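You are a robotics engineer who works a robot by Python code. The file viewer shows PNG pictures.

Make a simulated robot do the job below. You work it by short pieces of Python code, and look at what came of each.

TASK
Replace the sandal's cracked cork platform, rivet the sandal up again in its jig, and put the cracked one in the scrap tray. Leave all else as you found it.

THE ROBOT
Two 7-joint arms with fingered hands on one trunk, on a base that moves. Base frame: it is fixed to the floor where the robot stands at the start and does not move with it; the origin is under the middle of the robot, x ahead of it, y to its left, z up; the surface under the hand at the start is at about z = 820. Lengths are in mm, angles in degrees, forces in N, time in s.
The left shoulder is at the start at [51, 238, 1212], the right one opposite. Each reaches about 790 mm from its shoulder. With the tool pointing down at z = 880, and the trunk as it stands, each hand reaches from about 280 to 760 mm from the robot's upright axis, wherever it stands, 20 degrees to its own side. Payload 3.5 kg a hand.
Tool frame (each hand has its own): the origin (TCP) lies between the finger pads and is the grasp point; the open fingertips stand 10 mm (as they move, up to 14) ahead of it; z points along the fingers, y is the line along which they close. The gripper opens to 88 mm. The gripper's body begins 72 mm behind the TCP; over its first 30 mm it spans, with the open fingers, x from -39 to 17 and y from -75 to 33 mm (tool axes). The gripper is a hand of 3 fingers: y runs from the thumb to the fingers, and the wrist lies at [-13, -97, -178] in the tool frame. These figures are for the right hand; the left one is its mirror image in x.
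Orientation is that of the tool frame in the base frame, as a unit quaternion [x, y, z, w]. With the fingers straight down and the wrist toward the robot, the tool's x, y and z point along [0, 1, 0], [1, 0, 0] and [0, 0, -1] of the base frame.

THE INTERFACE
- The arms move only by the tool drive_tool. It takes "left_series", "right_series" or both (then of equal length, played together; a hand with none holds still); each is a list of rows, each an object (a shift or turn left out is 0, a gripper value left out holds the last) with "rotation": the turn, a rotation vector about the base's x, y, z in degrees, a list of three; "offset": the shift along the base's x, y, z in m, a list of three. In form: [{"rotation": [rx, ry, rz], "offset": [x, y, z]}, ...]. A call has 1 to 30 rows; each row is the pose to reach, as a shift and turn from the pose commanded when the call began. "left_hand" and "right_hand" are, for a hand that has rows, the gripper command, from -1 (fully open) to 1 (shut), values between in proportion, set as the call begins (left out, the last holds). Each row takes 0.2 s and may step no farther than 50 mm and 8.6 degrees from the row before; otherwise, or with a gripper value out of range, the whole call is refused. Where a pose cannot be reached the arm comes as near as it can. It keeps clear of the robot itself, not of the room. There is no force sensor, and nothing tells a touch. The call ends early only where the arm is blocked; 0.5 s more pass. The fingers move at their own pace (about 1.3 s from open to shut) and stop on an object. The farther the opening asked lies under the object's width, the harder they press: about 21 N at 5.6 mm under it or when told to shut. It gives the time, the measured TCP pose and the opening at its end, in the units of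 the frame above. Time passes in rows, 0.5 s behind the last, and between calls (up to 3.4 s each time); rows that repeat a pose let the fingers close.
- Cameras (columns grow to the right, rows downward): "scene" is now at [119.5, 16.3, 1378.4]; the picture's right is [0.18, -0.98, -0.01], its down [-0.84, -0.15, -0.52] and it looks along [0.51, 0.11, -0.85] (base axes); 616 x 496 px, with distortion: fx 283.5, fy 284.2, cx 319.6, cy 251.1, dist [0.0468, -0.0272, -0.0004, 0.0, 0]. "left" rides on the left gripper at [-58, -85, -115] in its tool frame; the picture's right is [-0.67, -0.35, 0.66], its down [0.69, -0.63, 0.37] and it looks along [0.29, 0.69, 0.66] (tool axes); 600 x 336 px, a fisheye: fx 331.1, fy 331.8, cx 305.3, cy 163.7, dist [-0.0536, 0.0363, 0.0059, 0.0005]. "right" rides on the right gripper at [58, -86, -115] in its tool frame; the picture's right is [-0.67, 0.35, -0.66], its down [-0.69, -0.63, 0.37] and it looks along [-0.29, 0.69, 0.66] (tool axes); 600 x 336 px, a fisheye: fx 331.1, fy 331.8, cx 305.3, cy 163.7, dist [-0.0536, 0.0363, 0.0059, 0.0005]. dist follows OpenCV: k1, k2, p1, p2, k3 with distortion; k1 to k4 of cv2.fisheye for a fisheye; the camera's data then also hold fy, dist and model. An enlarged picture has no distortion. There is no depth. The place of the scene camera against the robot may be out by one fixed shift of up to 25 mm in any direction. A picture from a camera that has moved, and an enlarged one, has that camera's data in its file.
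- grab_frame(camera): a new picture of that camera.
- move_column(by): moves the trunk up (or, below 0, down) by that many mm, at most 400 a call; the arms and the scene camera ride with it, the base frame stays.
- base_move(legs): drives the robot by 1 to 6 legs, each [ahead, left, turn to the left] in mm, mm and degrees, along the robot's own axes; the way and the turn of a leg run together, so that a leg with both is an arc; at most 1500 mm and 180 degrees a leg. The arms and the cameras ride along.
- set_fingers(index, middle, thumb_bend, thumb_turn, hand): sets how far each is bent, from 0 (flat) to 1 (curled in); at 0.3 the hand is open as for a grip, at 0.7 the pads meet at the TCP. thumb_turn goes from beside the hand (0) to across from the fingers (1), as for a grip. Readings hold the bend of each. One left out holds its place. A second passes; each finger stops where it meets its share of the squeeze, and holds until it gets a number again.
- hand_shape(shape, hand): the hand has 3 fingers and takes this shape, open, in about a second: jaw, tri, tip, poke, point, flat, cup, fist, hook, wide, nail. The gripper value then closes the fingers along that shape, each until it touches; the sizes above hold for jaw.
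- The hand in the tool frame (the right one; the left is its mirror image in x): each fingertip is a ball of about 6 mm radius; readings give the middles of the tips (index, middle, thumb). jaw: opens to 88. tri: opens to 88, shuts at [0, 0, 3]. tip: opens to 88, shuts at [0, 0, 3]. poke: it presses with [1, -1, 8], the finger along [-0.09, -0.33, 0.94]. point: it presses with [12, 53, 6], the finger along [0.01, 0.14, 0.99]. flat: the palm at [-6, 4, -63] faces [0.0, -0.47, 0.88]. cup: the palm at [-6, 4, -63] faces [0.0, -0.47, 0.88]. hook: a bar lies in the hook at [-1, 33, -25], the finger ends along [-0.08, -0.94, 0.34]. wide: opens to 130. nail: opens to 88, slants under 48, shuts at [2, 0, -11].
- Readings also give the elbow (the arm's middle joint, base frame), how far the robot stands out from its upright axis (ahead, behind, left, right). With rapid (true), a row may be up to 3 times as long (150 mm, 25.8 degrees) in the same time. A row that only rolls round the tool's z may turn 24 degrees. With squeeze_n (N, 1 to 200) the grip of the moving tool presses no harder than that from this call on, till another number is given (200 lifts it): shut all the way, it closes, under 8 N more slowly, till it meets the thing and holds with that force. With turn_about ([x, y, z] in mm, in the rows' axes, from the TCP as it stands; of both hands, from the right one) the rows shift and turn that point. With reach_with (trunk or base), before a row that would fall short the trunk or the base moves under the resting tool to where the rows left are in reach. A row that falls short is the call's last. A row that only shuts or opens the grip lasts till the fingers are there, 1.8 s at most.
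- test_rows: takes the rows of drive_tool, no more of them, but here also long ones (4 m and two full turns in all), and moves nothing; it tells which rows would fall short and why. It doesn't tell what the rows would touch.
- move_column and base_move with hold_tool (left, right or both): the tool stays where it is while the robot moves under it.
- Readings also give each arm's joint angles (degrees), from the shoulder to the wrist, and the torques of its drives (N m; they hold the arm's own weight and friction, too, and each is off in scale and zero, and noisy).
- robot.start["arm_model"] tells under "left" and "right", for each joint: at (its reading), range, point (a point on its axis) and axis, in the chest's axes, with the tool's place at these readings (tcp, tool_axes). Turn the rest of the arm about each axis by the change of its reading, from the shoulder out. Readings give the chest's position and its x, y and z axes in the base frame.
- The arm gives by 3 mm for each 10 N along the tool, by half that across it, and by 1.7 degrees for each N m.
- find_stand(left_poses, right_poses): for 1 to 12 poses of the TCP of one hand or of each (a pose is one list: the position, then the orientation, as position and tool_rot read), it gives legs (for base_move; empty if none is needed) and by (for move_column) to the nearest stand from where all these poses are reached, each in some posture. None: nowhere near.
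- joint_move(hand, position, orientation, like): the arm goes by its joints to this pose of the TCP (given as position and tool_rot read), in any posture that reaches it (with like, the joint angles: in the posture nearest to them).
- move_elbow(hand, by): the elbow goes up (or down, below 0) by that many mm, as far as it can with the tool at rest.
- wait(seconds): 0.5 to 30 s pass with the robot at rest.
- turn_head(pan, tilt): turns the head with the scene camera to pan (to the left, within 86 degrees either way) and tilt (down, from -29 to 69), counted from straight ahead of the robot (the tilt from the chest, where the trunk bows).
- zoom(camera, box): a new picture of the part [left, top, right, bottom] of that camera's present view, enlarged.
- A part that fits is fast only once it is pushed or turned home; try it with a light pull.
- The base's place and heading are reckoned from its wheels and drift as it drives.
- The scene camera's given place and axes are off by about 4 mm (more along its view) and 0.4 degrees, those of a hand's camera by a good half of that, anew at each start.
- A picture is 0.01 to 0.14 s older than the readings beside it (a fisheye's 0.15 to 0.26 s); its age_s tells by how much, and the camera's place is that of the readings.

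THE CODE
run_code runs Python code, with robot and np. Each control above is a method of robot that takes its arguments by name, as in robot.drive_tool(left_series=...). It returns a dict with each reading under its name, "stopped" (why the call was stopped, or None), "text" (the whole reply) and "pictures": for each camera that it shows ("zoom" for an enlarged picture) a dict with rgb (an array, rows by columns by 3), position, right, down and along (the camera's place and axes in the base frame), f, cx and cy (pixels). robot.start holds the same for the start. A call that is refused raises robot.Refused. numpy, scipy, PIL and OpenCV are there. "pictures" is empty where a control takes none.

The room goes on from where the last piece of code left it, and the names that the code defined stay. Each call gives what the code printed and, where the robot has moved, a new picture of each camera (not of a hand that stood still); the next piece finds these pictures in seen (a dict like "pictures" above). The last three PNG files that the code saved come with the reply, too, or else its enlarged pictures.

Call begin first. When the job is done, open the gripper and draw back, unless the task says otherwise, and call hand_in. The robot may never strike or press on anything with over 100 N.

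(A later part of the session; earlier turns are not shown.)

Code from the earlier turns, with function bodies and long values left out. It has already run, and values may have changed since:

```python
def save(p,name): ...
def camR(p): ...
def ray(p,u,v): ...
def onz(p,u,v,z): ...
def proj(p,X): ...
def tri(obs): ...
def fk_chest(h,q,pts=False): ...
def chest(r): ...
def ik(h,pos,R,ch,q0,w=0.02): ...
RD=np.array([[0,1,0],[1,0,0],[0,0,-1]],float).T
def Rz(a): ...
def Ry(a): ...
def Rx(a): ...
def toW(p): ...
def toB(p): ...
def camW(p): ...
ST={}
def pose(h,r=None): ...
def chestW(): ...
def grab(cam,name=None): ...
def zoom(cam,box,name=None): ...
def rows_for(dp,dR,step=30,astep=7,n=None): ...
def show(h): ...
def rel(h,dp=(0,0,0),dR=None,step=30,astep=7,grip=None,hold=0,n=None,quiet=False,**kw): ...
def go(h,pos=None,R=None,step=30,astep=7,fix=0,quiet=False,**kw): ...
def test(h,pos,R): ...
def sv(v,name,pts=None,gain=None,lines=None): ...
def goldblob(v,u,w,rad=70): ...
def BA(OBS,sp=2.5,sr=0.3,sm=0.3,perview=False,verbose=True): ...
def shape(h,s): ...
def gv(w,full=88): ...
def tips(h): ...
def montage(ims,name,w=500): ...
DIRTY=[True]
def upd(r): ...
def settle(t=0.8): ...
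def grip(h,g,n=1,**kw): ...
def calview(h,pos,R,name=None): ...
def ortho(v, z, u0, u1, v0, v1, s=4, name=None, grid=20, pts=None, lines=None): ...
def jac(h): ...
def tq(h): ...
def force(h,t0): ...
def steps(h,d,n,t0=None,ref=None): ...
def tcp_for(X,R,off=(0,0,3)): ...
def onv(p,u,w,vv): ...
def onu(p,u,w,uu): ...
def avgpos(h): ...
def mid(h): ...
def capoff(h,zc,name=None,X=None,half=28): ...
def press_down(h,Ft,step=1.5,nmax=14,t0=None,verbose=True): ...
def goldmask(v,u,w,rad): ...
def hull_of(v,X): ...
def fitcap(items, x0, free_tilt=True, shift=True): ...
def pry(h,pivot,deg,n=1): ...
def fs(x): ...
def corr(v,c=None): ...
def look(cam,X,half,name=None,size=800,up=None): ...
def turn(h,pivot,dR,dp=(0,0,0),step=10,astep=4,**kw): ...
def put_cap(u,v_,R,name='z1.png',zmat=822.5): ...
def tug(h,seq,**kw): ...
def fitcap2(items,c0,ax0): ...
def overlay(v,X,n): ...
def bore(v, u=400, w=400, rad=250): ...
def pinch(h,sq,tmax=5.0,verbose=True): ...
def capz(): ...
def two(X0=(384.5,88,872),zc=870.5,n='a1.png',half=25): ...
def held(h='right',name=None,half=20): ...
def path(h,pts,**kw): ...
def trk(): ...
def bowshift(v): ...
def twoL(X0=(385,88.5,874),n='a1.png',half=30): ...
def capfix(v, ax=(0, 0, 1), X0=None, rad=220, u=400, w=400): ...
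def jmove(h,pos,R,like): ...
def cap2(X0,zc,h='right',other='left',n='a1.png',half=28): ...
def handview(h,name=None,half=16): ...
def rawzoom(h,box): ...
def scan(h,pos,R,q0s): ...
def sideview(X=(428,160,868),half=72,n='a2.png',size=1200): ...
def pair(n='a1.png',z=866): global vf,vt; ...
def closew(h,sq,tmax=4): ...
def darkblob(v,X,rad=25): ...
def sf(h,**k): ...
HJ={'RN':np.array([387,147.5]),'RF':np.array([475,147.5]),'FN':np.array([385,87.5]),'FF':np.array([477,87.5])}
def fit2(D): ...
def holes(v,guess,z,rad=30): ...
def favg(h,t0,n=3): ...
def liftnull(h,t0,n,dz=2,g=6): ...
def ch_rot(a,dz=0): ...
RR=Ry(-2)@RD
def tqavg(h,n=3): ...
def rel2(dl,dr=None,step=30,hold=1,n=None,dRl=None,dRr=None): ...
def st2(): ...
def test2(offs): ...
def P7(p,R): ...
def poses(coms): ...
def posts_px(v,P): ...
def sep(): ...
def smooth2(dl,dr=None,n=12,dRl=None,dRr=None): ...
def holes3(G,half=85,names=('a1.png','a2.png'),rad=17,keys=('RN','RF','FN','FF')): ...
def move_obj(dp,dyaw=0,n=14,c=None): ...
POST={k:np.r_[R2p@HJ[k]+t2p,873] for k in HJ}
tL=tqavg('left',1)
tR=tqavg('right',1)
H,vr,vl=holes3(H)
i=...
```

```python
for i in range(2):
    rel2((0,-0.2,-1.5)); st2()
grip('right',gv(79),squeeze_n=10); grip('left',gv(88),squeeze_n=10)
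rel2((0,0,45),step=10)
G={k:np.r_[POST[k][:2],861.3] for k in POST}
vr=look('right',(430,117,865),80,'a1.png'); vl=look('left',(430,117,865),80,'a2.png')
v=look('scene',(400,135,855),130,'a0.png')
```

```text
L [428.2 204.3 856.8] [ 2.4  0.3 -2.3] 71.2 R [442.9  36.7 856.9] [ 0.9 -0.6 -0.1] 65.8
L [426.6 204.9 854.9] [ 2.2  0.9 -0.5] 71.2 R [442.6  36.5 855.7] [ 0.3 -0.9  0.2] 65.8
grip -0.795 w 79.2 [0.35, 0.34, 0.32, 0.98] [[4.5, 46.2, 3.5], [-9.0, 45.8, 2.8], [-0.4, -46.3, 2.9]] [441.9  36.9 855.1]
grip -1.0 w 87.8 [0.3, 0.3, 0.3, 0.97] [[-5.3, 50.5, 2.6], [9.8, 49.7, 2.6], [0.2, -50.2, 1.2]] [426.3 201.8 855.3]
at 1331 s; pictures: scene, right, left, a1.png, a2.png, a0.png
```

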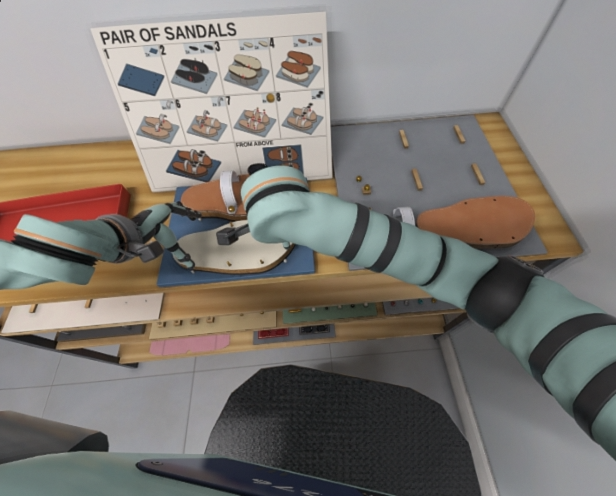

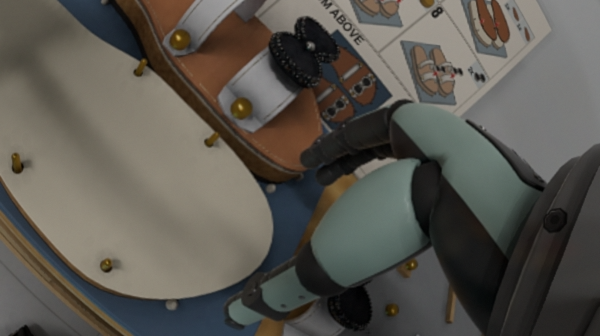

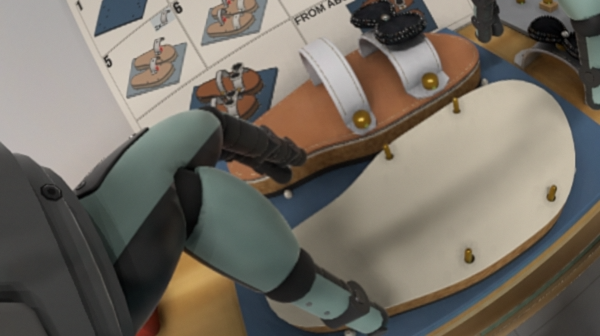

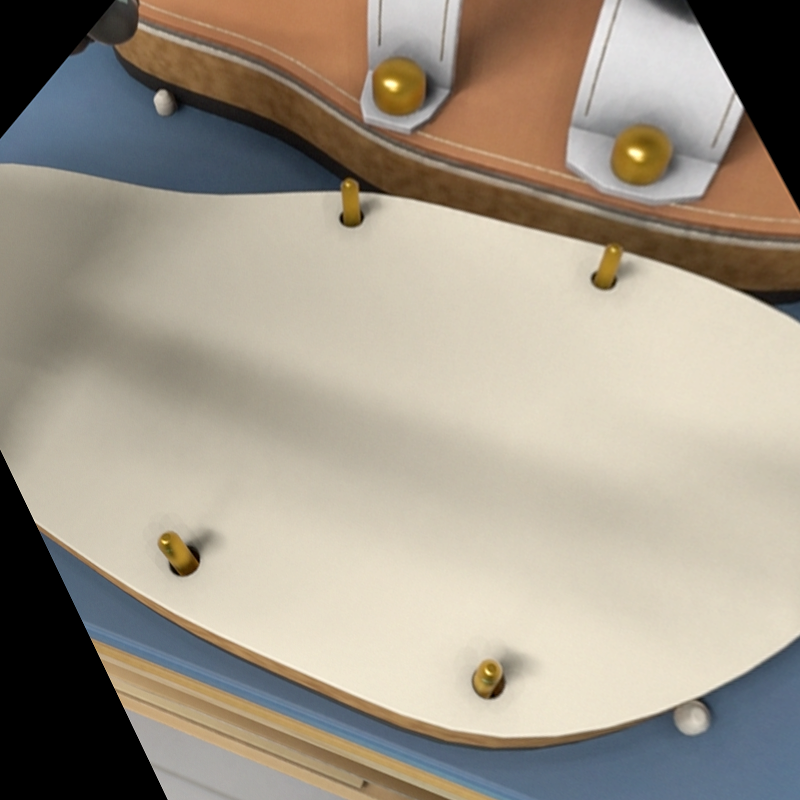

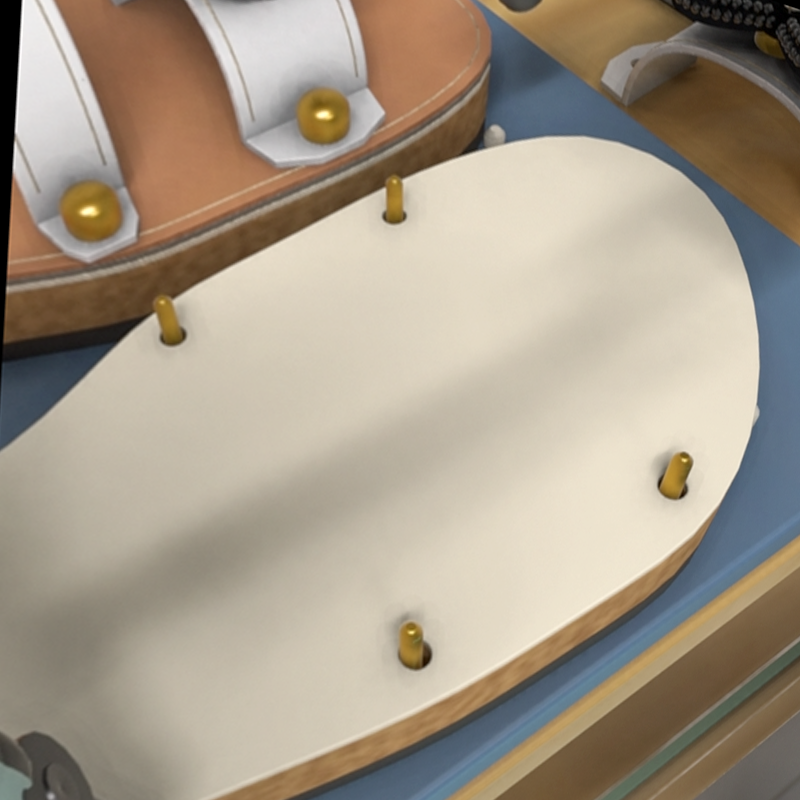

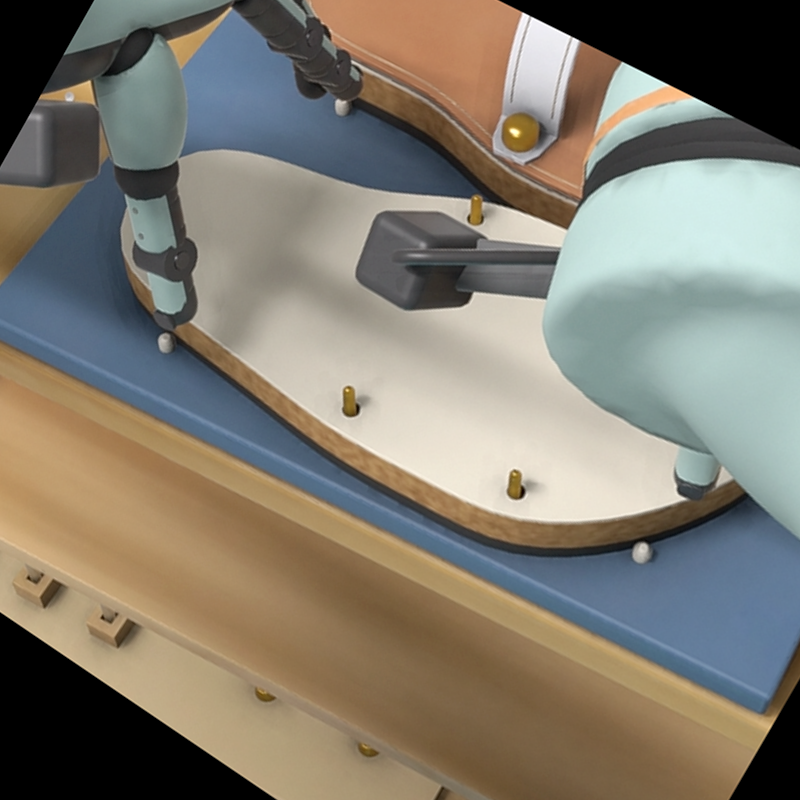

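```python
for k,a,b in (('RN',(183,558),(415,654)),('RF',(351,217),(173,336)),('FF',(604,280),(395,215)),('FN',(489,683),(673,486))):
    X,e=tri([(vr,*a),(vl,*b)]); print('hole',k,X.round(1),e.round(1))
for k,a,b in (('RN',(166,539),(411,628)),('RF',(349,182),(162,299)),('FF',(614,246),(394,178)),('FN',(490,668),(684,457))):
    X,e=tri([(vr,*a),(vl,*b)]); print('tip',k,X.round(1),e.round(1))
rel2((0,0,12),step=12)
for i in range(4):
    rel2((2,-120,0),step=20); sep()
    if toW(ST['right_elbow'])[1]<-420: r=upd(robot.move_elbow(hand='right',by=-60)); sep()
G={k:np.r_[HJ[k]+[8,-480.5],856.8] for k in HJ}
H,vr,vl=holes3(G,rad=20); yw,R2,t2=fit2(H)
```

```text
hole RN [386.7 144.3 860.7] [0.2 0.2]
hole RF [474.7 145.3 860.2] [0.2 0.2]
hole FF [476.7  85.2 860.7] [0.4 0.4]
hole FN [385.   84.2 861.2] [0.2 0.2]
tip RN [386.9 144.8 871.6] [0.2 0.2]
tip RF [474.9 145.2 871.7] [0.3 0.3]
tip FF [476.4  85.7 872.7] [0.3 0.3]
tip FN [384.9  85.1 872.7] [0. 0.]
L [428.4  81.1 914.4] R [444.2 -85.  912.1] d [-15.8 166.1   2.3] elb [215. 384. 938.] [ 215. -339.  988.] chest 1174.2
L [430.7 -38.9 913.3] R [ 445.7 -205.4  912.2] d [-14.9 166.6   1.1] elb [255. 259. 909.] [ 160. -424. 1003.] chest 1174.2
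L [429.5 -38.2 911.7] R [ 444.6 -203.6  912.1] d [-15.1 165.4  -0.4] elb [255. 261. 908.] [ 145. -374.  950.] chest 1174.8
L [ 433.1 -157.2  914.1] R [ 448.1 -325.3  912.6] d [-15.1 168.    1.5] elb [316. 172. 950.] [ 104. -436.  970.] chest 1175.5
L [ 433.3 -156.7  913.9] R [ 449.2 -324.9  913.7] d [-15.9 168.2   0.2] elb [316. 172. 950.] [ 118. -325.  912.] chest 1176.0
L [ 435.6 -279.7  912.2] R [ 449.6 -444.5  911.3] d [-13.9 164.8   0.9] elb [ 328.   73. 1010.] [ 112. -388.  938.] chest 1175.0
RN [ 393.7 -331.3  854.6] [0.2 0.2]
RF [ 482.9 -332.1  854.7] [0.6 0.6]
FN [ 390.8 -391.8  856.1] [0.1 0.1]
FF [ 483.6 -392.6  855.9] [0.5 0.5]
yaw -0.66 res [[0.4, -0.2], [-0.8, -0.4], [0.6, 0.4], [-0.2, 0.1]]
at 1342 s; pictures: scene, right, left, a1.png, a2.png
```

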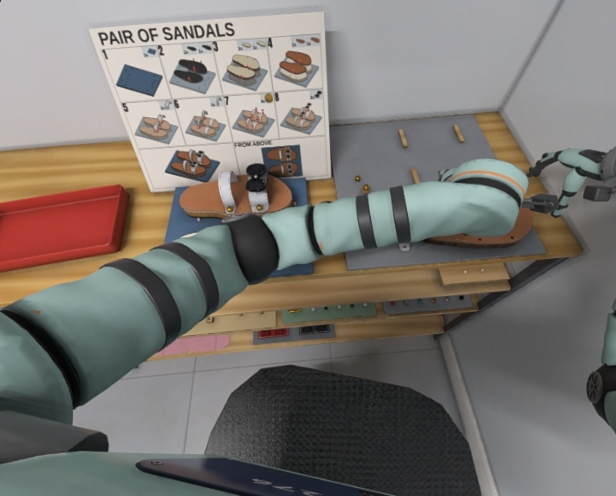

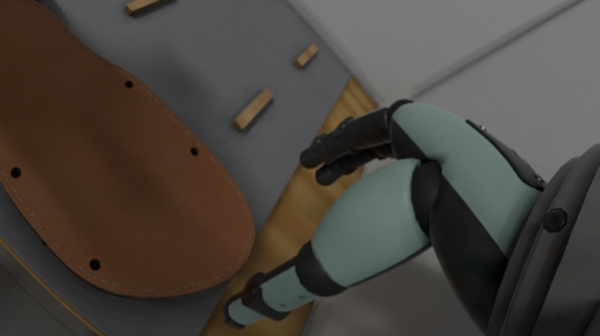

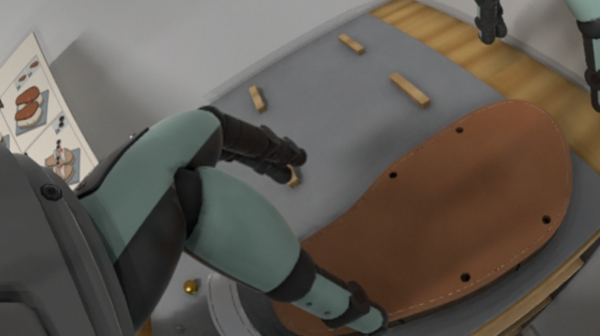

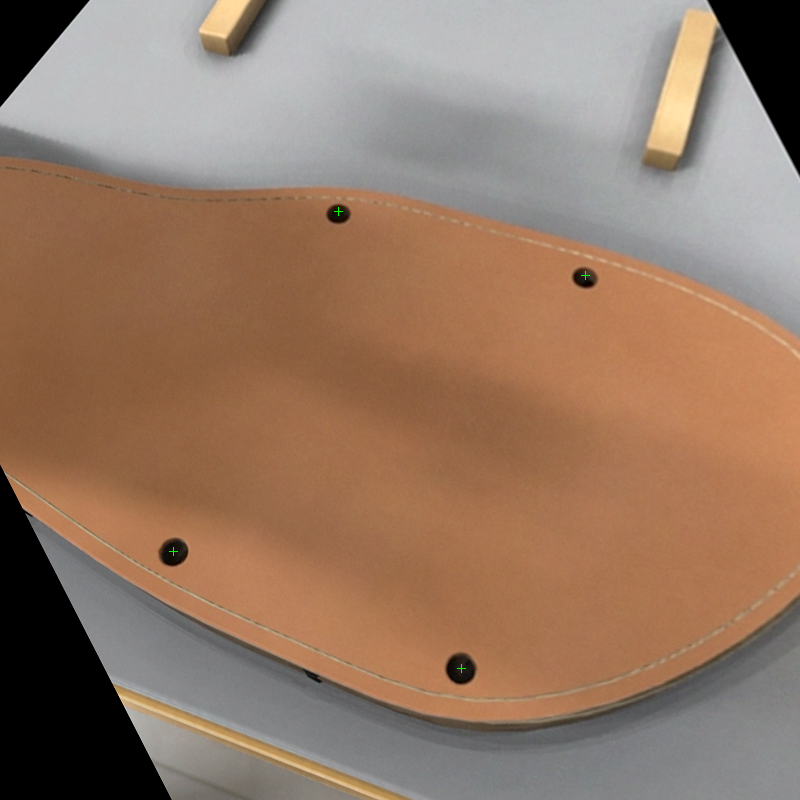

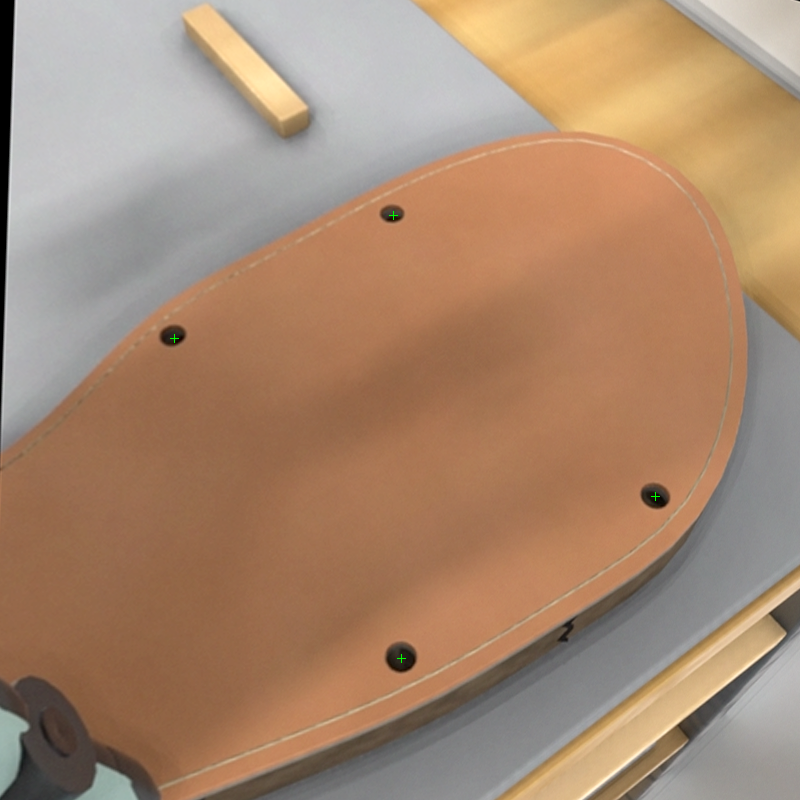

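```python
shape('left','tip'); grip('left',gv(86),squeeze_n=10)
RLi=Rz(yw)@Ry(1)@Rx(-20)@RD
PL=np.r_[R2@np.array([427.3,206])+t2,851]
go('left',PL+[0,0,25],RLi,step=12,fix=1)
print(((tips('left')[:,:2]-t2)@R2).round(1), tips('left')[:,2].round(1))
v=look('left',(440,-280,865),70,'a2.png')
```

```text
tip 83.1 [0.31, 0.92, 0.33, 0.97] [[-0.5, 48.5, 2.3], [7.3, -2.6, -38.5], [0.2, -50.2, 1.2]]
grip -0.955 w 75.4 [0.32, 0.93, 0.35, 0.97] [[0.5, 47.7, 2.4], [7.2, -3.5, -38.5], [-0.3, -49.4, 1.3]] [ 435.7 -279.3  912.3]
left pos [ 433.6 -272.5  875.9] rot [-20.3   1.1  -0.5] w 75.4 elbow [327.  88. 999.] q [59.7, 0.1, -56.4, 80.9, 40.8, -102.3, 127.5] chestz 1175.0 stopped None
[[473.5 206.5]
 [422.9 227. ]
 [376.4 206.1]] [872.7 909.6 875.6]
at 1350 s; pictures: scene, left, a2.png
```

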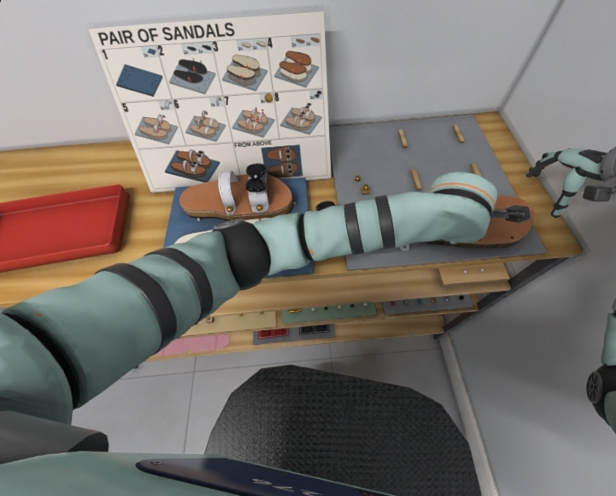

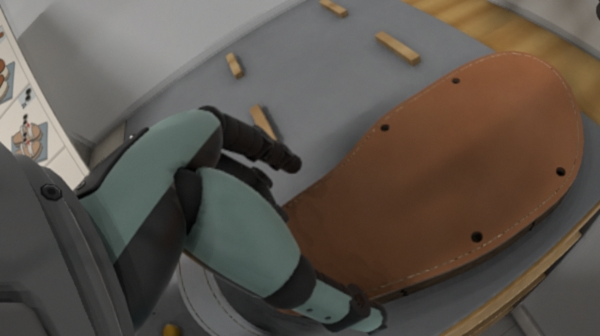

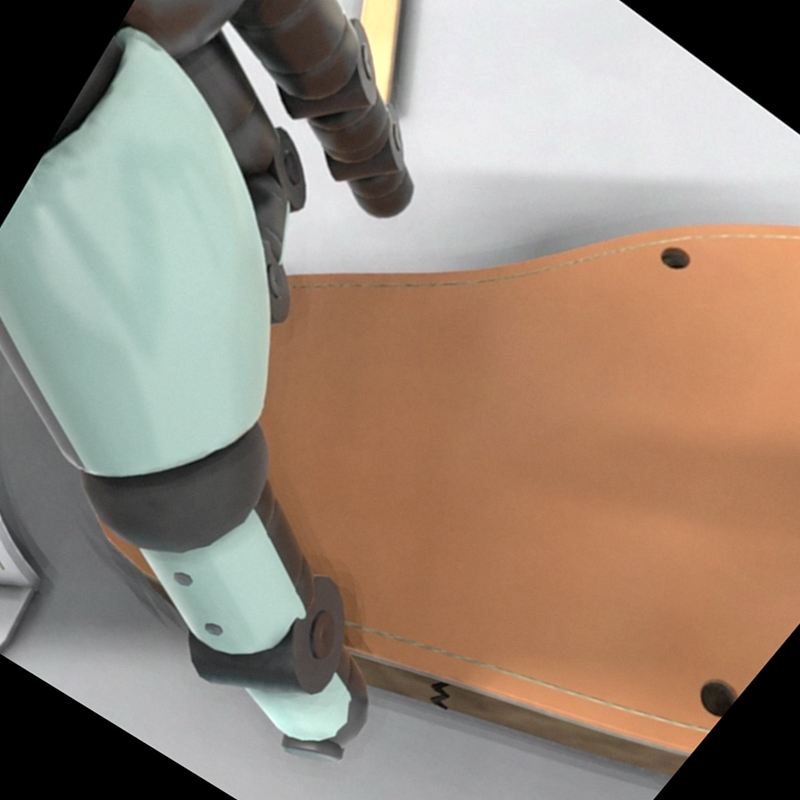

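```python
PL=np.r_[R2@np.array([428.5,206])+t2,851.5]
go('left',PL,RLi,step=6,fix=2)
print(((tips('left')[:,:2]-t2)@R2).round(1), tips('left')[:,2].round(1))
closew('left',3)
print(((tips('left')[:,:2]-t2)@R2).round(1), tips('left')[:,2].round(1))
v=look('left',(410,-290,853),50,'a1.png')
rel('left',(0,0,4),step=2,hold=1); DIRTY[0]=False
v=look('left',(410,-290,853),50,'a2.png')
print(ST['left_gripper_width'],ST['left_fingertips'])
```

```text
left pos [ 435.5 -271.8  852. ] rot [-20.1   1.2  -0.5] w 75.4 elbow [329.  88. 994.] q [59.4, 0.4, -59.2, 78.0, 39.0, -97.6, 127.4] chestz 1174.7 stopped None
[[475.3 207.2]
 [424.8 227.6]
 [378.3 206.9]] [848.7 885.7 851.8]
close [69.2, 69.3] [[0.0, 41.4, 2.5], [7.4, -3.0, -44.0], [0.0, -42.9, 2.3]]
[[469.1 206.6]
 [425.4 229.6]
 [384.8 206.7]] [849.2 891.  850.7]
left pos [ 435.5 -272.2  857.3] rot [-20.1   1.   -0.5] w 69.3 elbow [327.  88. 995.] q [59.5, 0.4, -58.7, 78.5, 39.4, -98.4, 127.3] chestz 1174.7 stopped None
69.3 [[0.0, 41.4, 2.5], [7.4, -3.0, -44.0], [0.0, -42.9, 2.3]]
at 1358 s; pictures: scene, left, a1.png, a2.png
```

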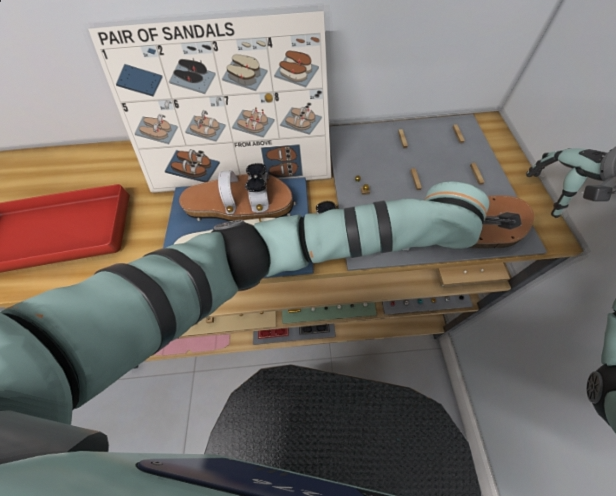

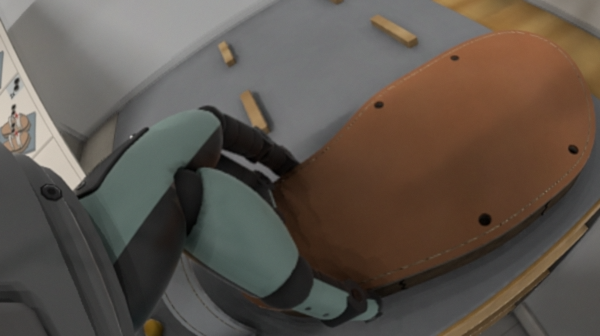

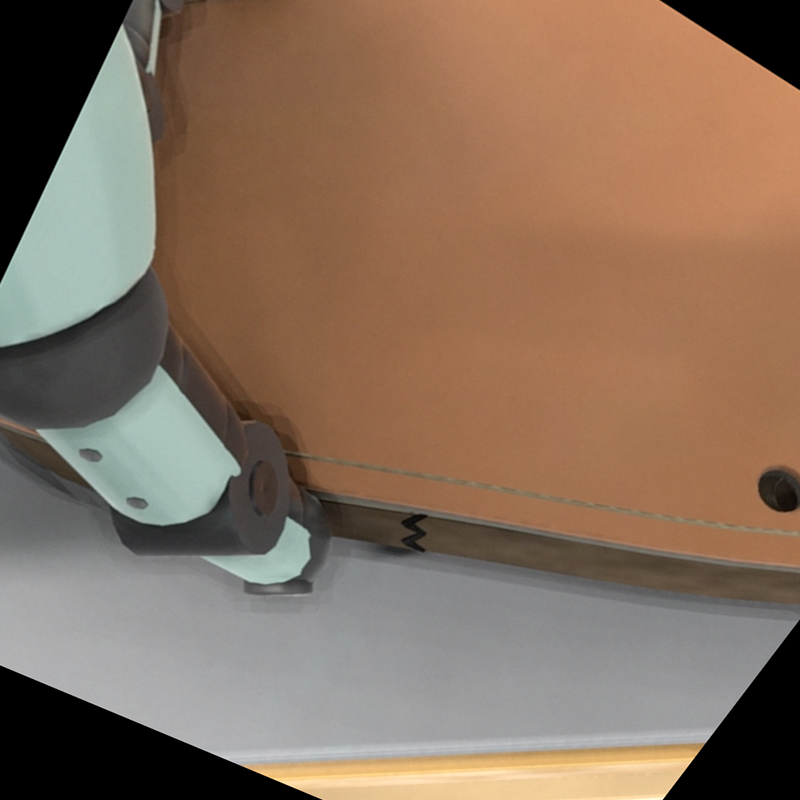

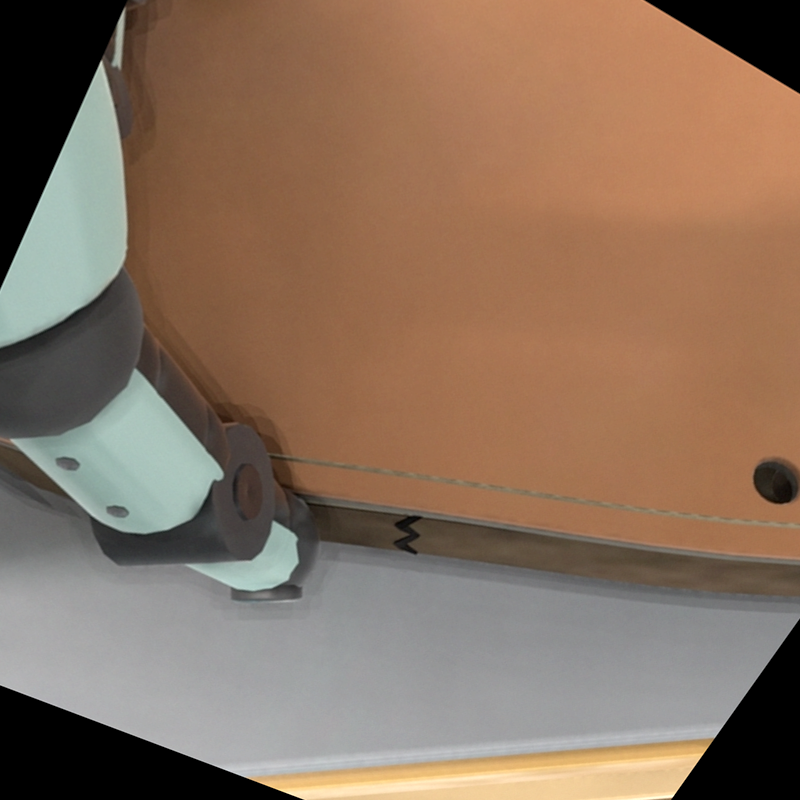

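```python
RVn=Rz(25)@Ry(-20)@RD
q,e1,e2,Pj=ik('right',(385,-400,900),RVn,chestW(),ST['right_joint angles']); print(q.round(0),e1,Pj[3].round(0),Pj[5].round(0))
test('right',(385,-400,900),RVn)
```

```text
[  16.   16.   23.  111.   88. -102.  -10.] 0.0036675815083400606 [  36. -351.  893.] [ 253. -476. 1034.]
every row is in reach
right fingertips at the last pose, as now bent (base frame): [[277.0, -458.0, 914.0], [278.0, -472.0, 914.0], [191.0, -468.0, 882.0]]
at 1358 s; pictures: scene
```

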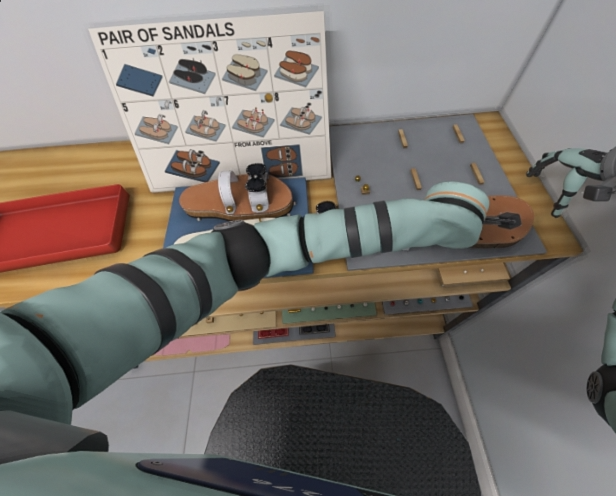

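```python
go('right',(385,-390,900),RVn,step=20,astep=5)
v=look('right',(410,-290,850),70,'a1.png')
```

```text
right pos [ 385.8 -389.8  900.6] rot [  4.9 -19.7  24.6] w 79.2 elbow [  22. -362.  897.] q [14.0, 19.1, 19.5, 112.7, 87.5, -97.2, -8.0] chestz 1176.7 stopped None
at 1361 s; pictures: scene, right, a1.png
```

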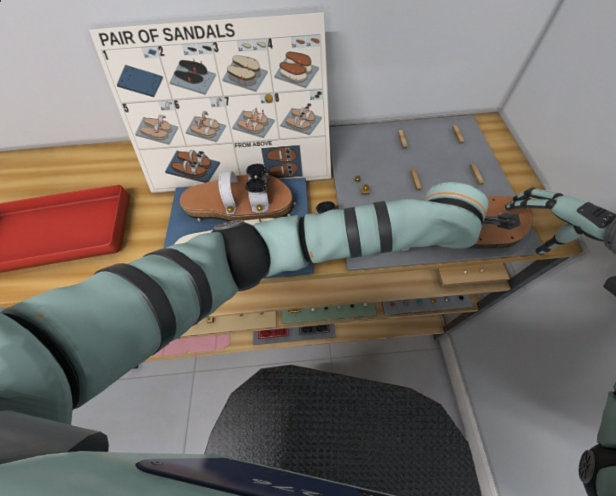

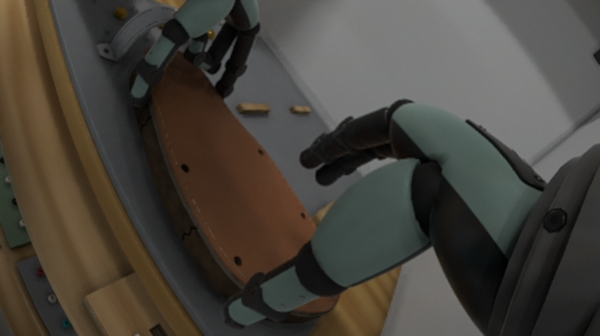

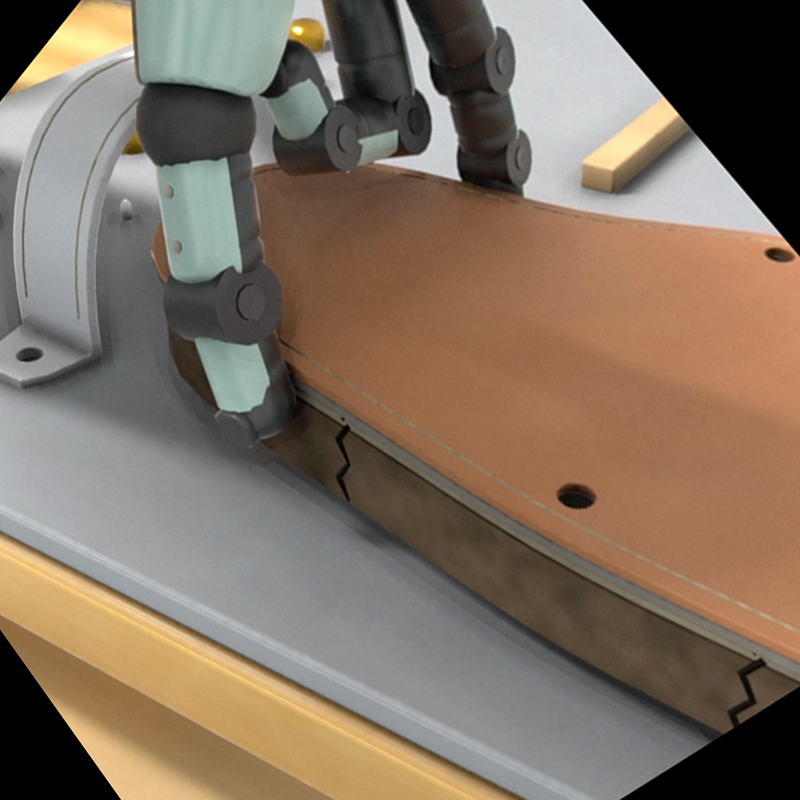

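```python
rel('left',(0,0,-4.5),step=2,hold=1)
grip('left',gv(84),squeeze_n=10)
RLi=Rz(yw)@Ry(0)@Rx(-20)@RD
PL=np.r_[R2@np.array([428,206])+t2,858.8]
go('left',PL,RLi,step=6,fix=2)
print(((tips('left')[:,:2]-t2)@R2).round(1), tips('left')[:,2].round(1))
closew('left',2.5)
print(((tips('left')[:,:2]-t2)@R2).round(1), tips('left')[:,2].round(1))
v=look('right',(420,-280,855),55,'a1.png')
rel('left',(0,0,5),step=2,hold=1); DIRTY[0]=False
v=look('right',(420,-280,855),55,'a2.png')
print(ST['left_gripper_width'],ST['left_fingertips'])
```

```text
left pos [ 435.9 -272.4  851.9] rot [-20.1   1.   -0.5] w 69.3 elbow [329.  89. 993.] q [59.3, 0.4, -59.1, 77.7, 38.8, -97.3, 127.1] chestz 1176.7 stopped None
grip -0.909 w 79.0 [0.32, 0.93, 0.33, 0.98] [[0.1, 47.9, 2.1], [7.3, -2.8, -40.0], [-0.2, -48.8, 1.5]] [ 435.9 -272.6  851.9]
left pos [ 434.8 -273.7  859.6] rot [-20.   -0.1  -0.7] w 79.0 elbow [326.  89. 996.] q [59.4, 0.2, -59.0, 78.7, 38.2, -98.8, 127.6] chestz 1176.7 stopped None
[[474.9 205.1]
 [424.1 226.3]
 [378.2 205. ]] [857.8 894.7 858.1]
close [72.2, 72.4] [[-0.5, 41.5, 3.2], [6.4, -2.7, -42.8], [0.4, -44.5, 2.4]]
[[468.7 204.1]
 [424.3 226.3]
 [382.7 205.2]] [856.7 897.4 856.8]
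left pos [ 435.7 -273.7  865.3] rot [-20.   -0.1  -0.7] w 72.5 elbow [ 323.   91. 1001.] q [59.6, 0.1, -58.4, 79.1, 38.7, -99.6, 127.5] chestz 1176.7 stopped None
72.5 [[-0.5, 41.5, 3.2], [6.4, -2.7, -42.8], [0.4, -44.5, 2.4]]
at 1368 s; pictures: scene, left, a1.png, a2.png
```

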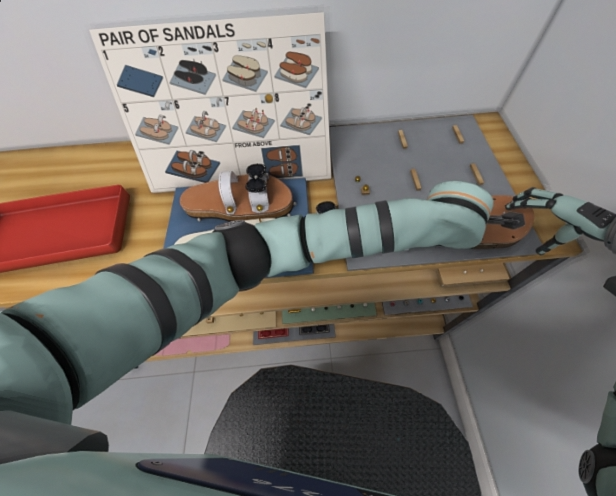

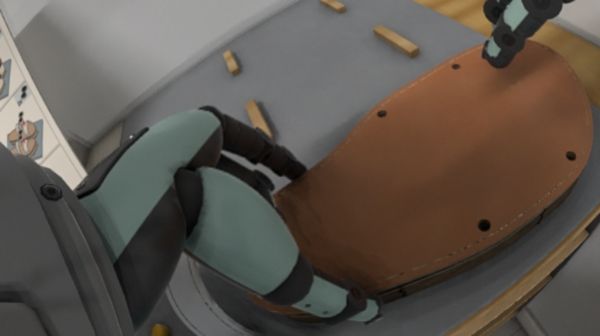

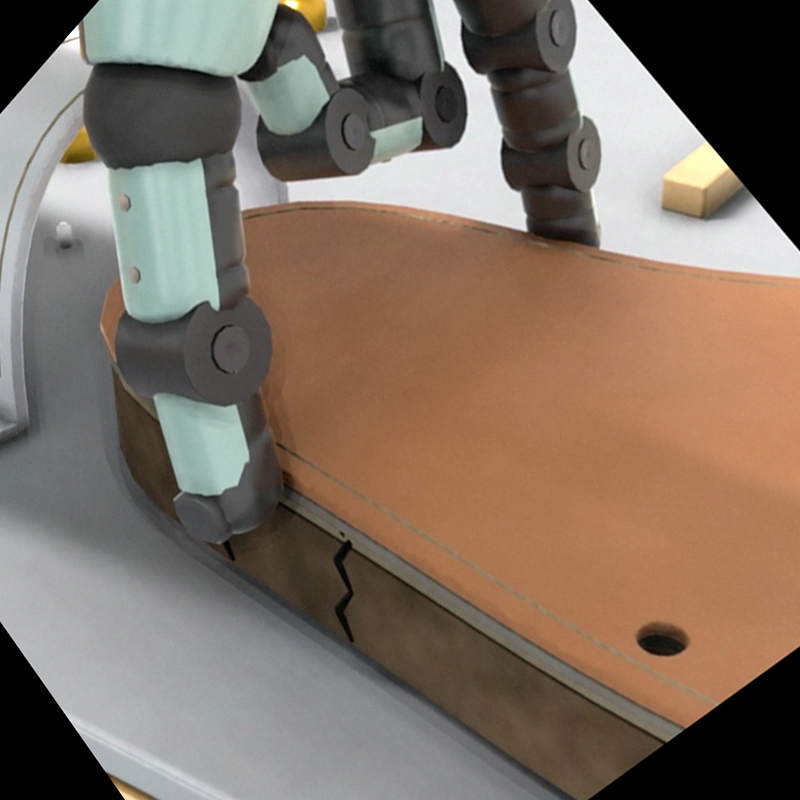

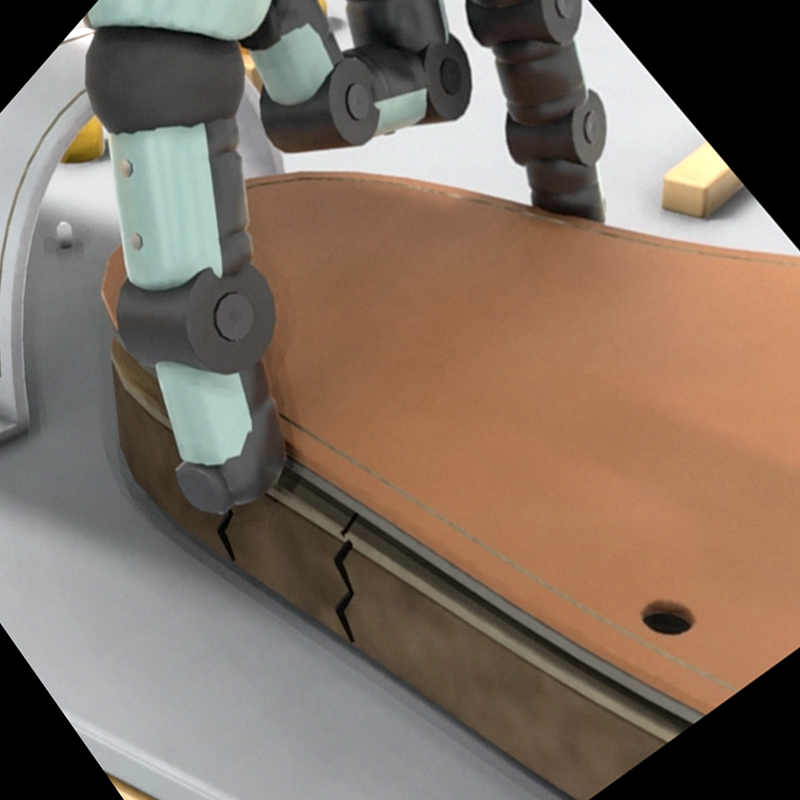

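```python
rel('left',(0,0,2),step=2,hold=0,quiet=True)
rel('left',(0,-12,0),step=2,hold=1); DIRTY[0]=False
v=look('right',(420,-290,855),55,'a0.png')
print(ST['left_gripper_width'],ST['left_fingertips'])
go('right',(449,-450,900),RR,step=20,astep=5)
if toW(ST['right_elbow'])[1]<-440: r=upd(robot.move_elbow(hand='right',by=-50)); sep()
G={k:np.r_[R2@HJ[k]+t2+[0,-12],859 if k[0]=='F' else 861.5] for k in HJ}
H,vr,vl=holes3(G,rad=22); ywi,R2i,t2i=fit2(H)
```

```text
left pos [ 435.9 -285.9  867.1] rot [-19.8   0.   -0.7] w 72.5 elbow [ 326.   77. 1004.] q [61.2, -2.0, -58.0, 75.6, 38.4, -98.5, 126.9] chestz 1176.7 stopped None
72.5 [[-0.5, 41.5, 3.2], [6.4, -2.7, -42.8], [0.4, -44.5, 2.4]]
right pos [ 451.2 -449.1  900.3] rot [-0.2 -1.9  0.4] w 79.2 elbow [ 108. -379.  934.] q [31.0, 21.7, 13.5, 98.4, 63.0, -106.6, 19.8] chestz 1176.0 stopped None
RN [ 392.8 -344.5  861.7] [1.1 1.1]
RF [ 481.3 -345.3  861.1] [1. 1.]
FN [ 390.  -404.6  859.4] [1.1 1.1]
FF [ 482.7 -405.6  858.3] [1.1 1.1]
yaw -0.61 res [[0.2, -0.0], [-0.2, -0.2], [0.4, 0.1], [-0.3, 0.1]]
at 1372 s; pictures: scene, right, left, a0.png, a1.png, a2.png
```

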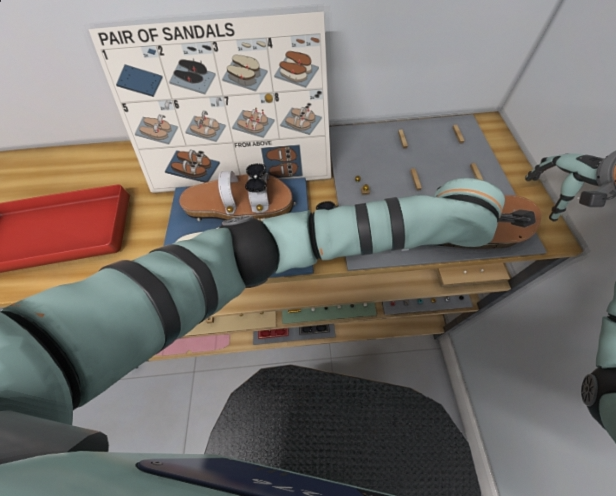

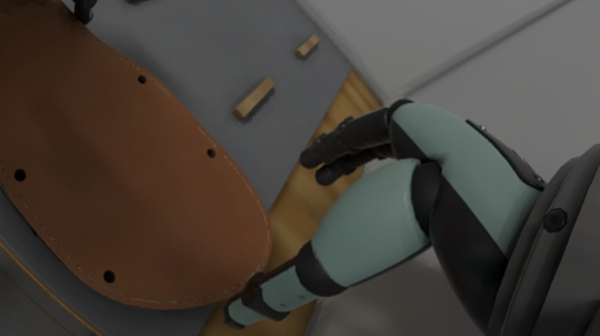

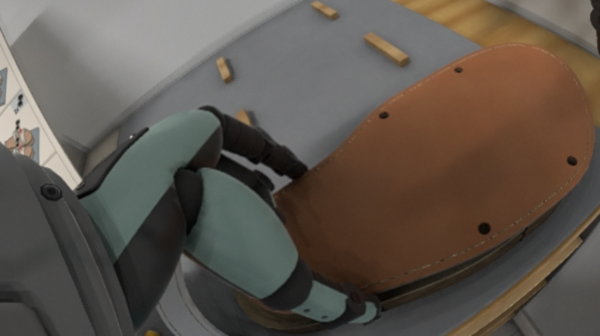

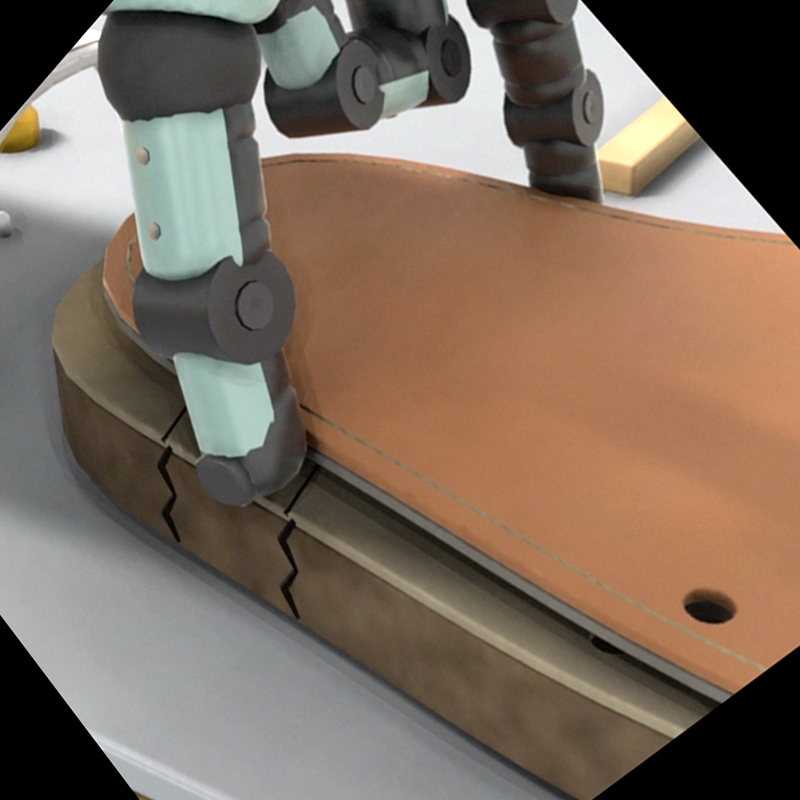

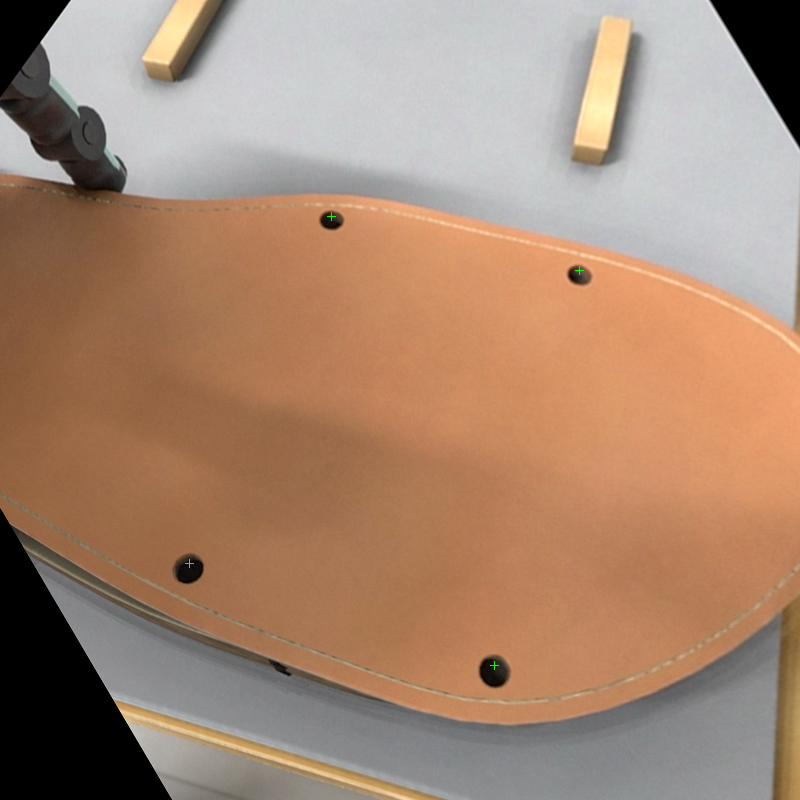

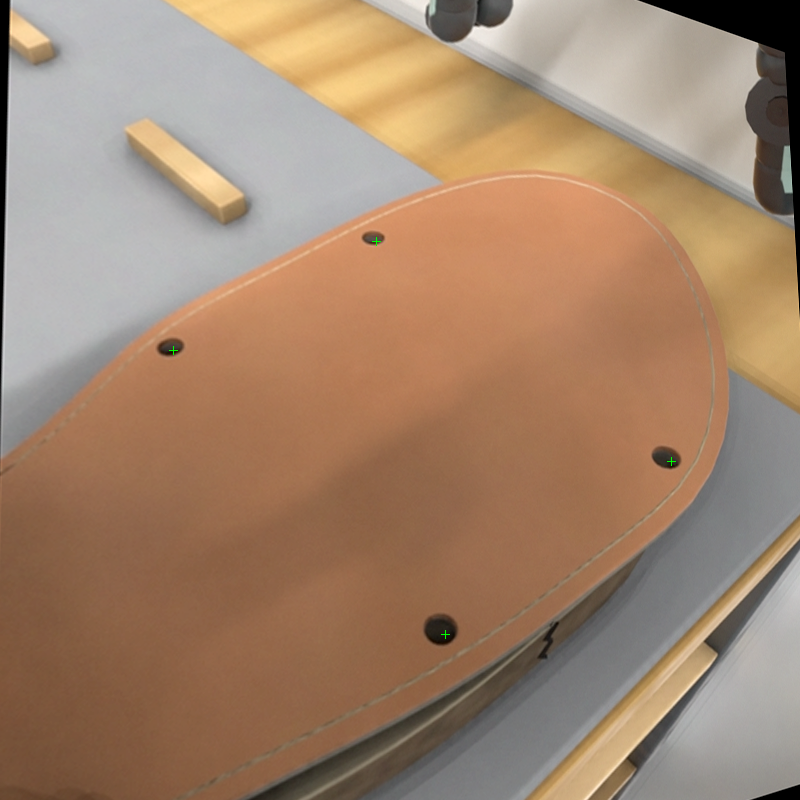

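```python
grip('right',gv(86),squeeze_n=10)
PR=np.r_[R2i@np.array([442,37.5])+t2i,854]
go('right',PR+[0,0,15],Rz(ywi)@RR,step=10,fix=1)
go('right',PR,Rz(ywi)@RR,step=5,fix=1)
print(((tips('right')[:,:2]-t2i)@R2i).round(1), tips('right')[:,2].round(1))
rel('left',grip=1,squeeze_n=4,quiet=True)
closew('right',2.2,tmax=5)
print(((tips('right')[:,:2]-t2i)@R2i).round(1), tips('right')[:,2].round(1), ST['left_fingertips'])
rel2((0,0,3),(0,0.3,10),step=2.5)
G={k:np.r_[H[k][:2],866.5] for k in HJ}
H,vr,vl=holes3(G,rad=22); ywi,R2i,t2i=fit2(H)
```

```text
grip -0.955 w 86.7 [0.31, 0.31, 0.3, 0.98] [[5.2, 49.1, 3.2], [-8.7, 48.3, 2.8], [-0.4, -49.5, 0.9]] [ 451.2 -449.1  900.2]
right pos [ 447.7 -454.7  869.7] rot [ 0.  -2.2 -0.5] w 86.7 elbow [  94. -378.  925.] q [28.0, 20.8, 13.1, 96.3, 59.3, -99.5, 15.5] chestz 1176.0 stopped None
right pos [ 447.5 -454.6  853.8] rot [ 0.2 -1.8 -0.7] w 86.7 elbow [  94. -372.  922.] q [27.4, 20.6, 12.6, 94.2, 58.0, -96.7, 13.5] chestz 1176.0 stopped None
[[491.8  43.1]
 [491.   29.2]
 [393.2  37.6]] [852.1 852.5 851.4]
close [70.0, 70.4] [[5.3, 43.0, 3.8], [-9.5, 32.9, 4.3], [-1.1, -42.3, 3.5]]
[[485.4  43.3]
 [475.4  28.5]
 [400.2  36.8]] [851.6 850.8 849.3] [[0.2, 40.5, 3.0], [6.7, -1.0, -45.6], [0.3, -44.2, 1.9]]
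RN [ 394.1 -346.   866. ] [0.7 0.7]
RF [ 483.  -345.9  866.1] [0.6 0.6]
FN [ 392.  -406.7  865. ] [0.7 0.7]
FF [ 485.4 -406.7  864.7] [0.4 0.4]
yaw 0.07 res [[0.5, -0.4], [-0.4, -0.4], [0.7, 0.3], [-0.8, 0.4]]
at 1381 s; pictures: scene, right, left, a1.png, a2.png
```

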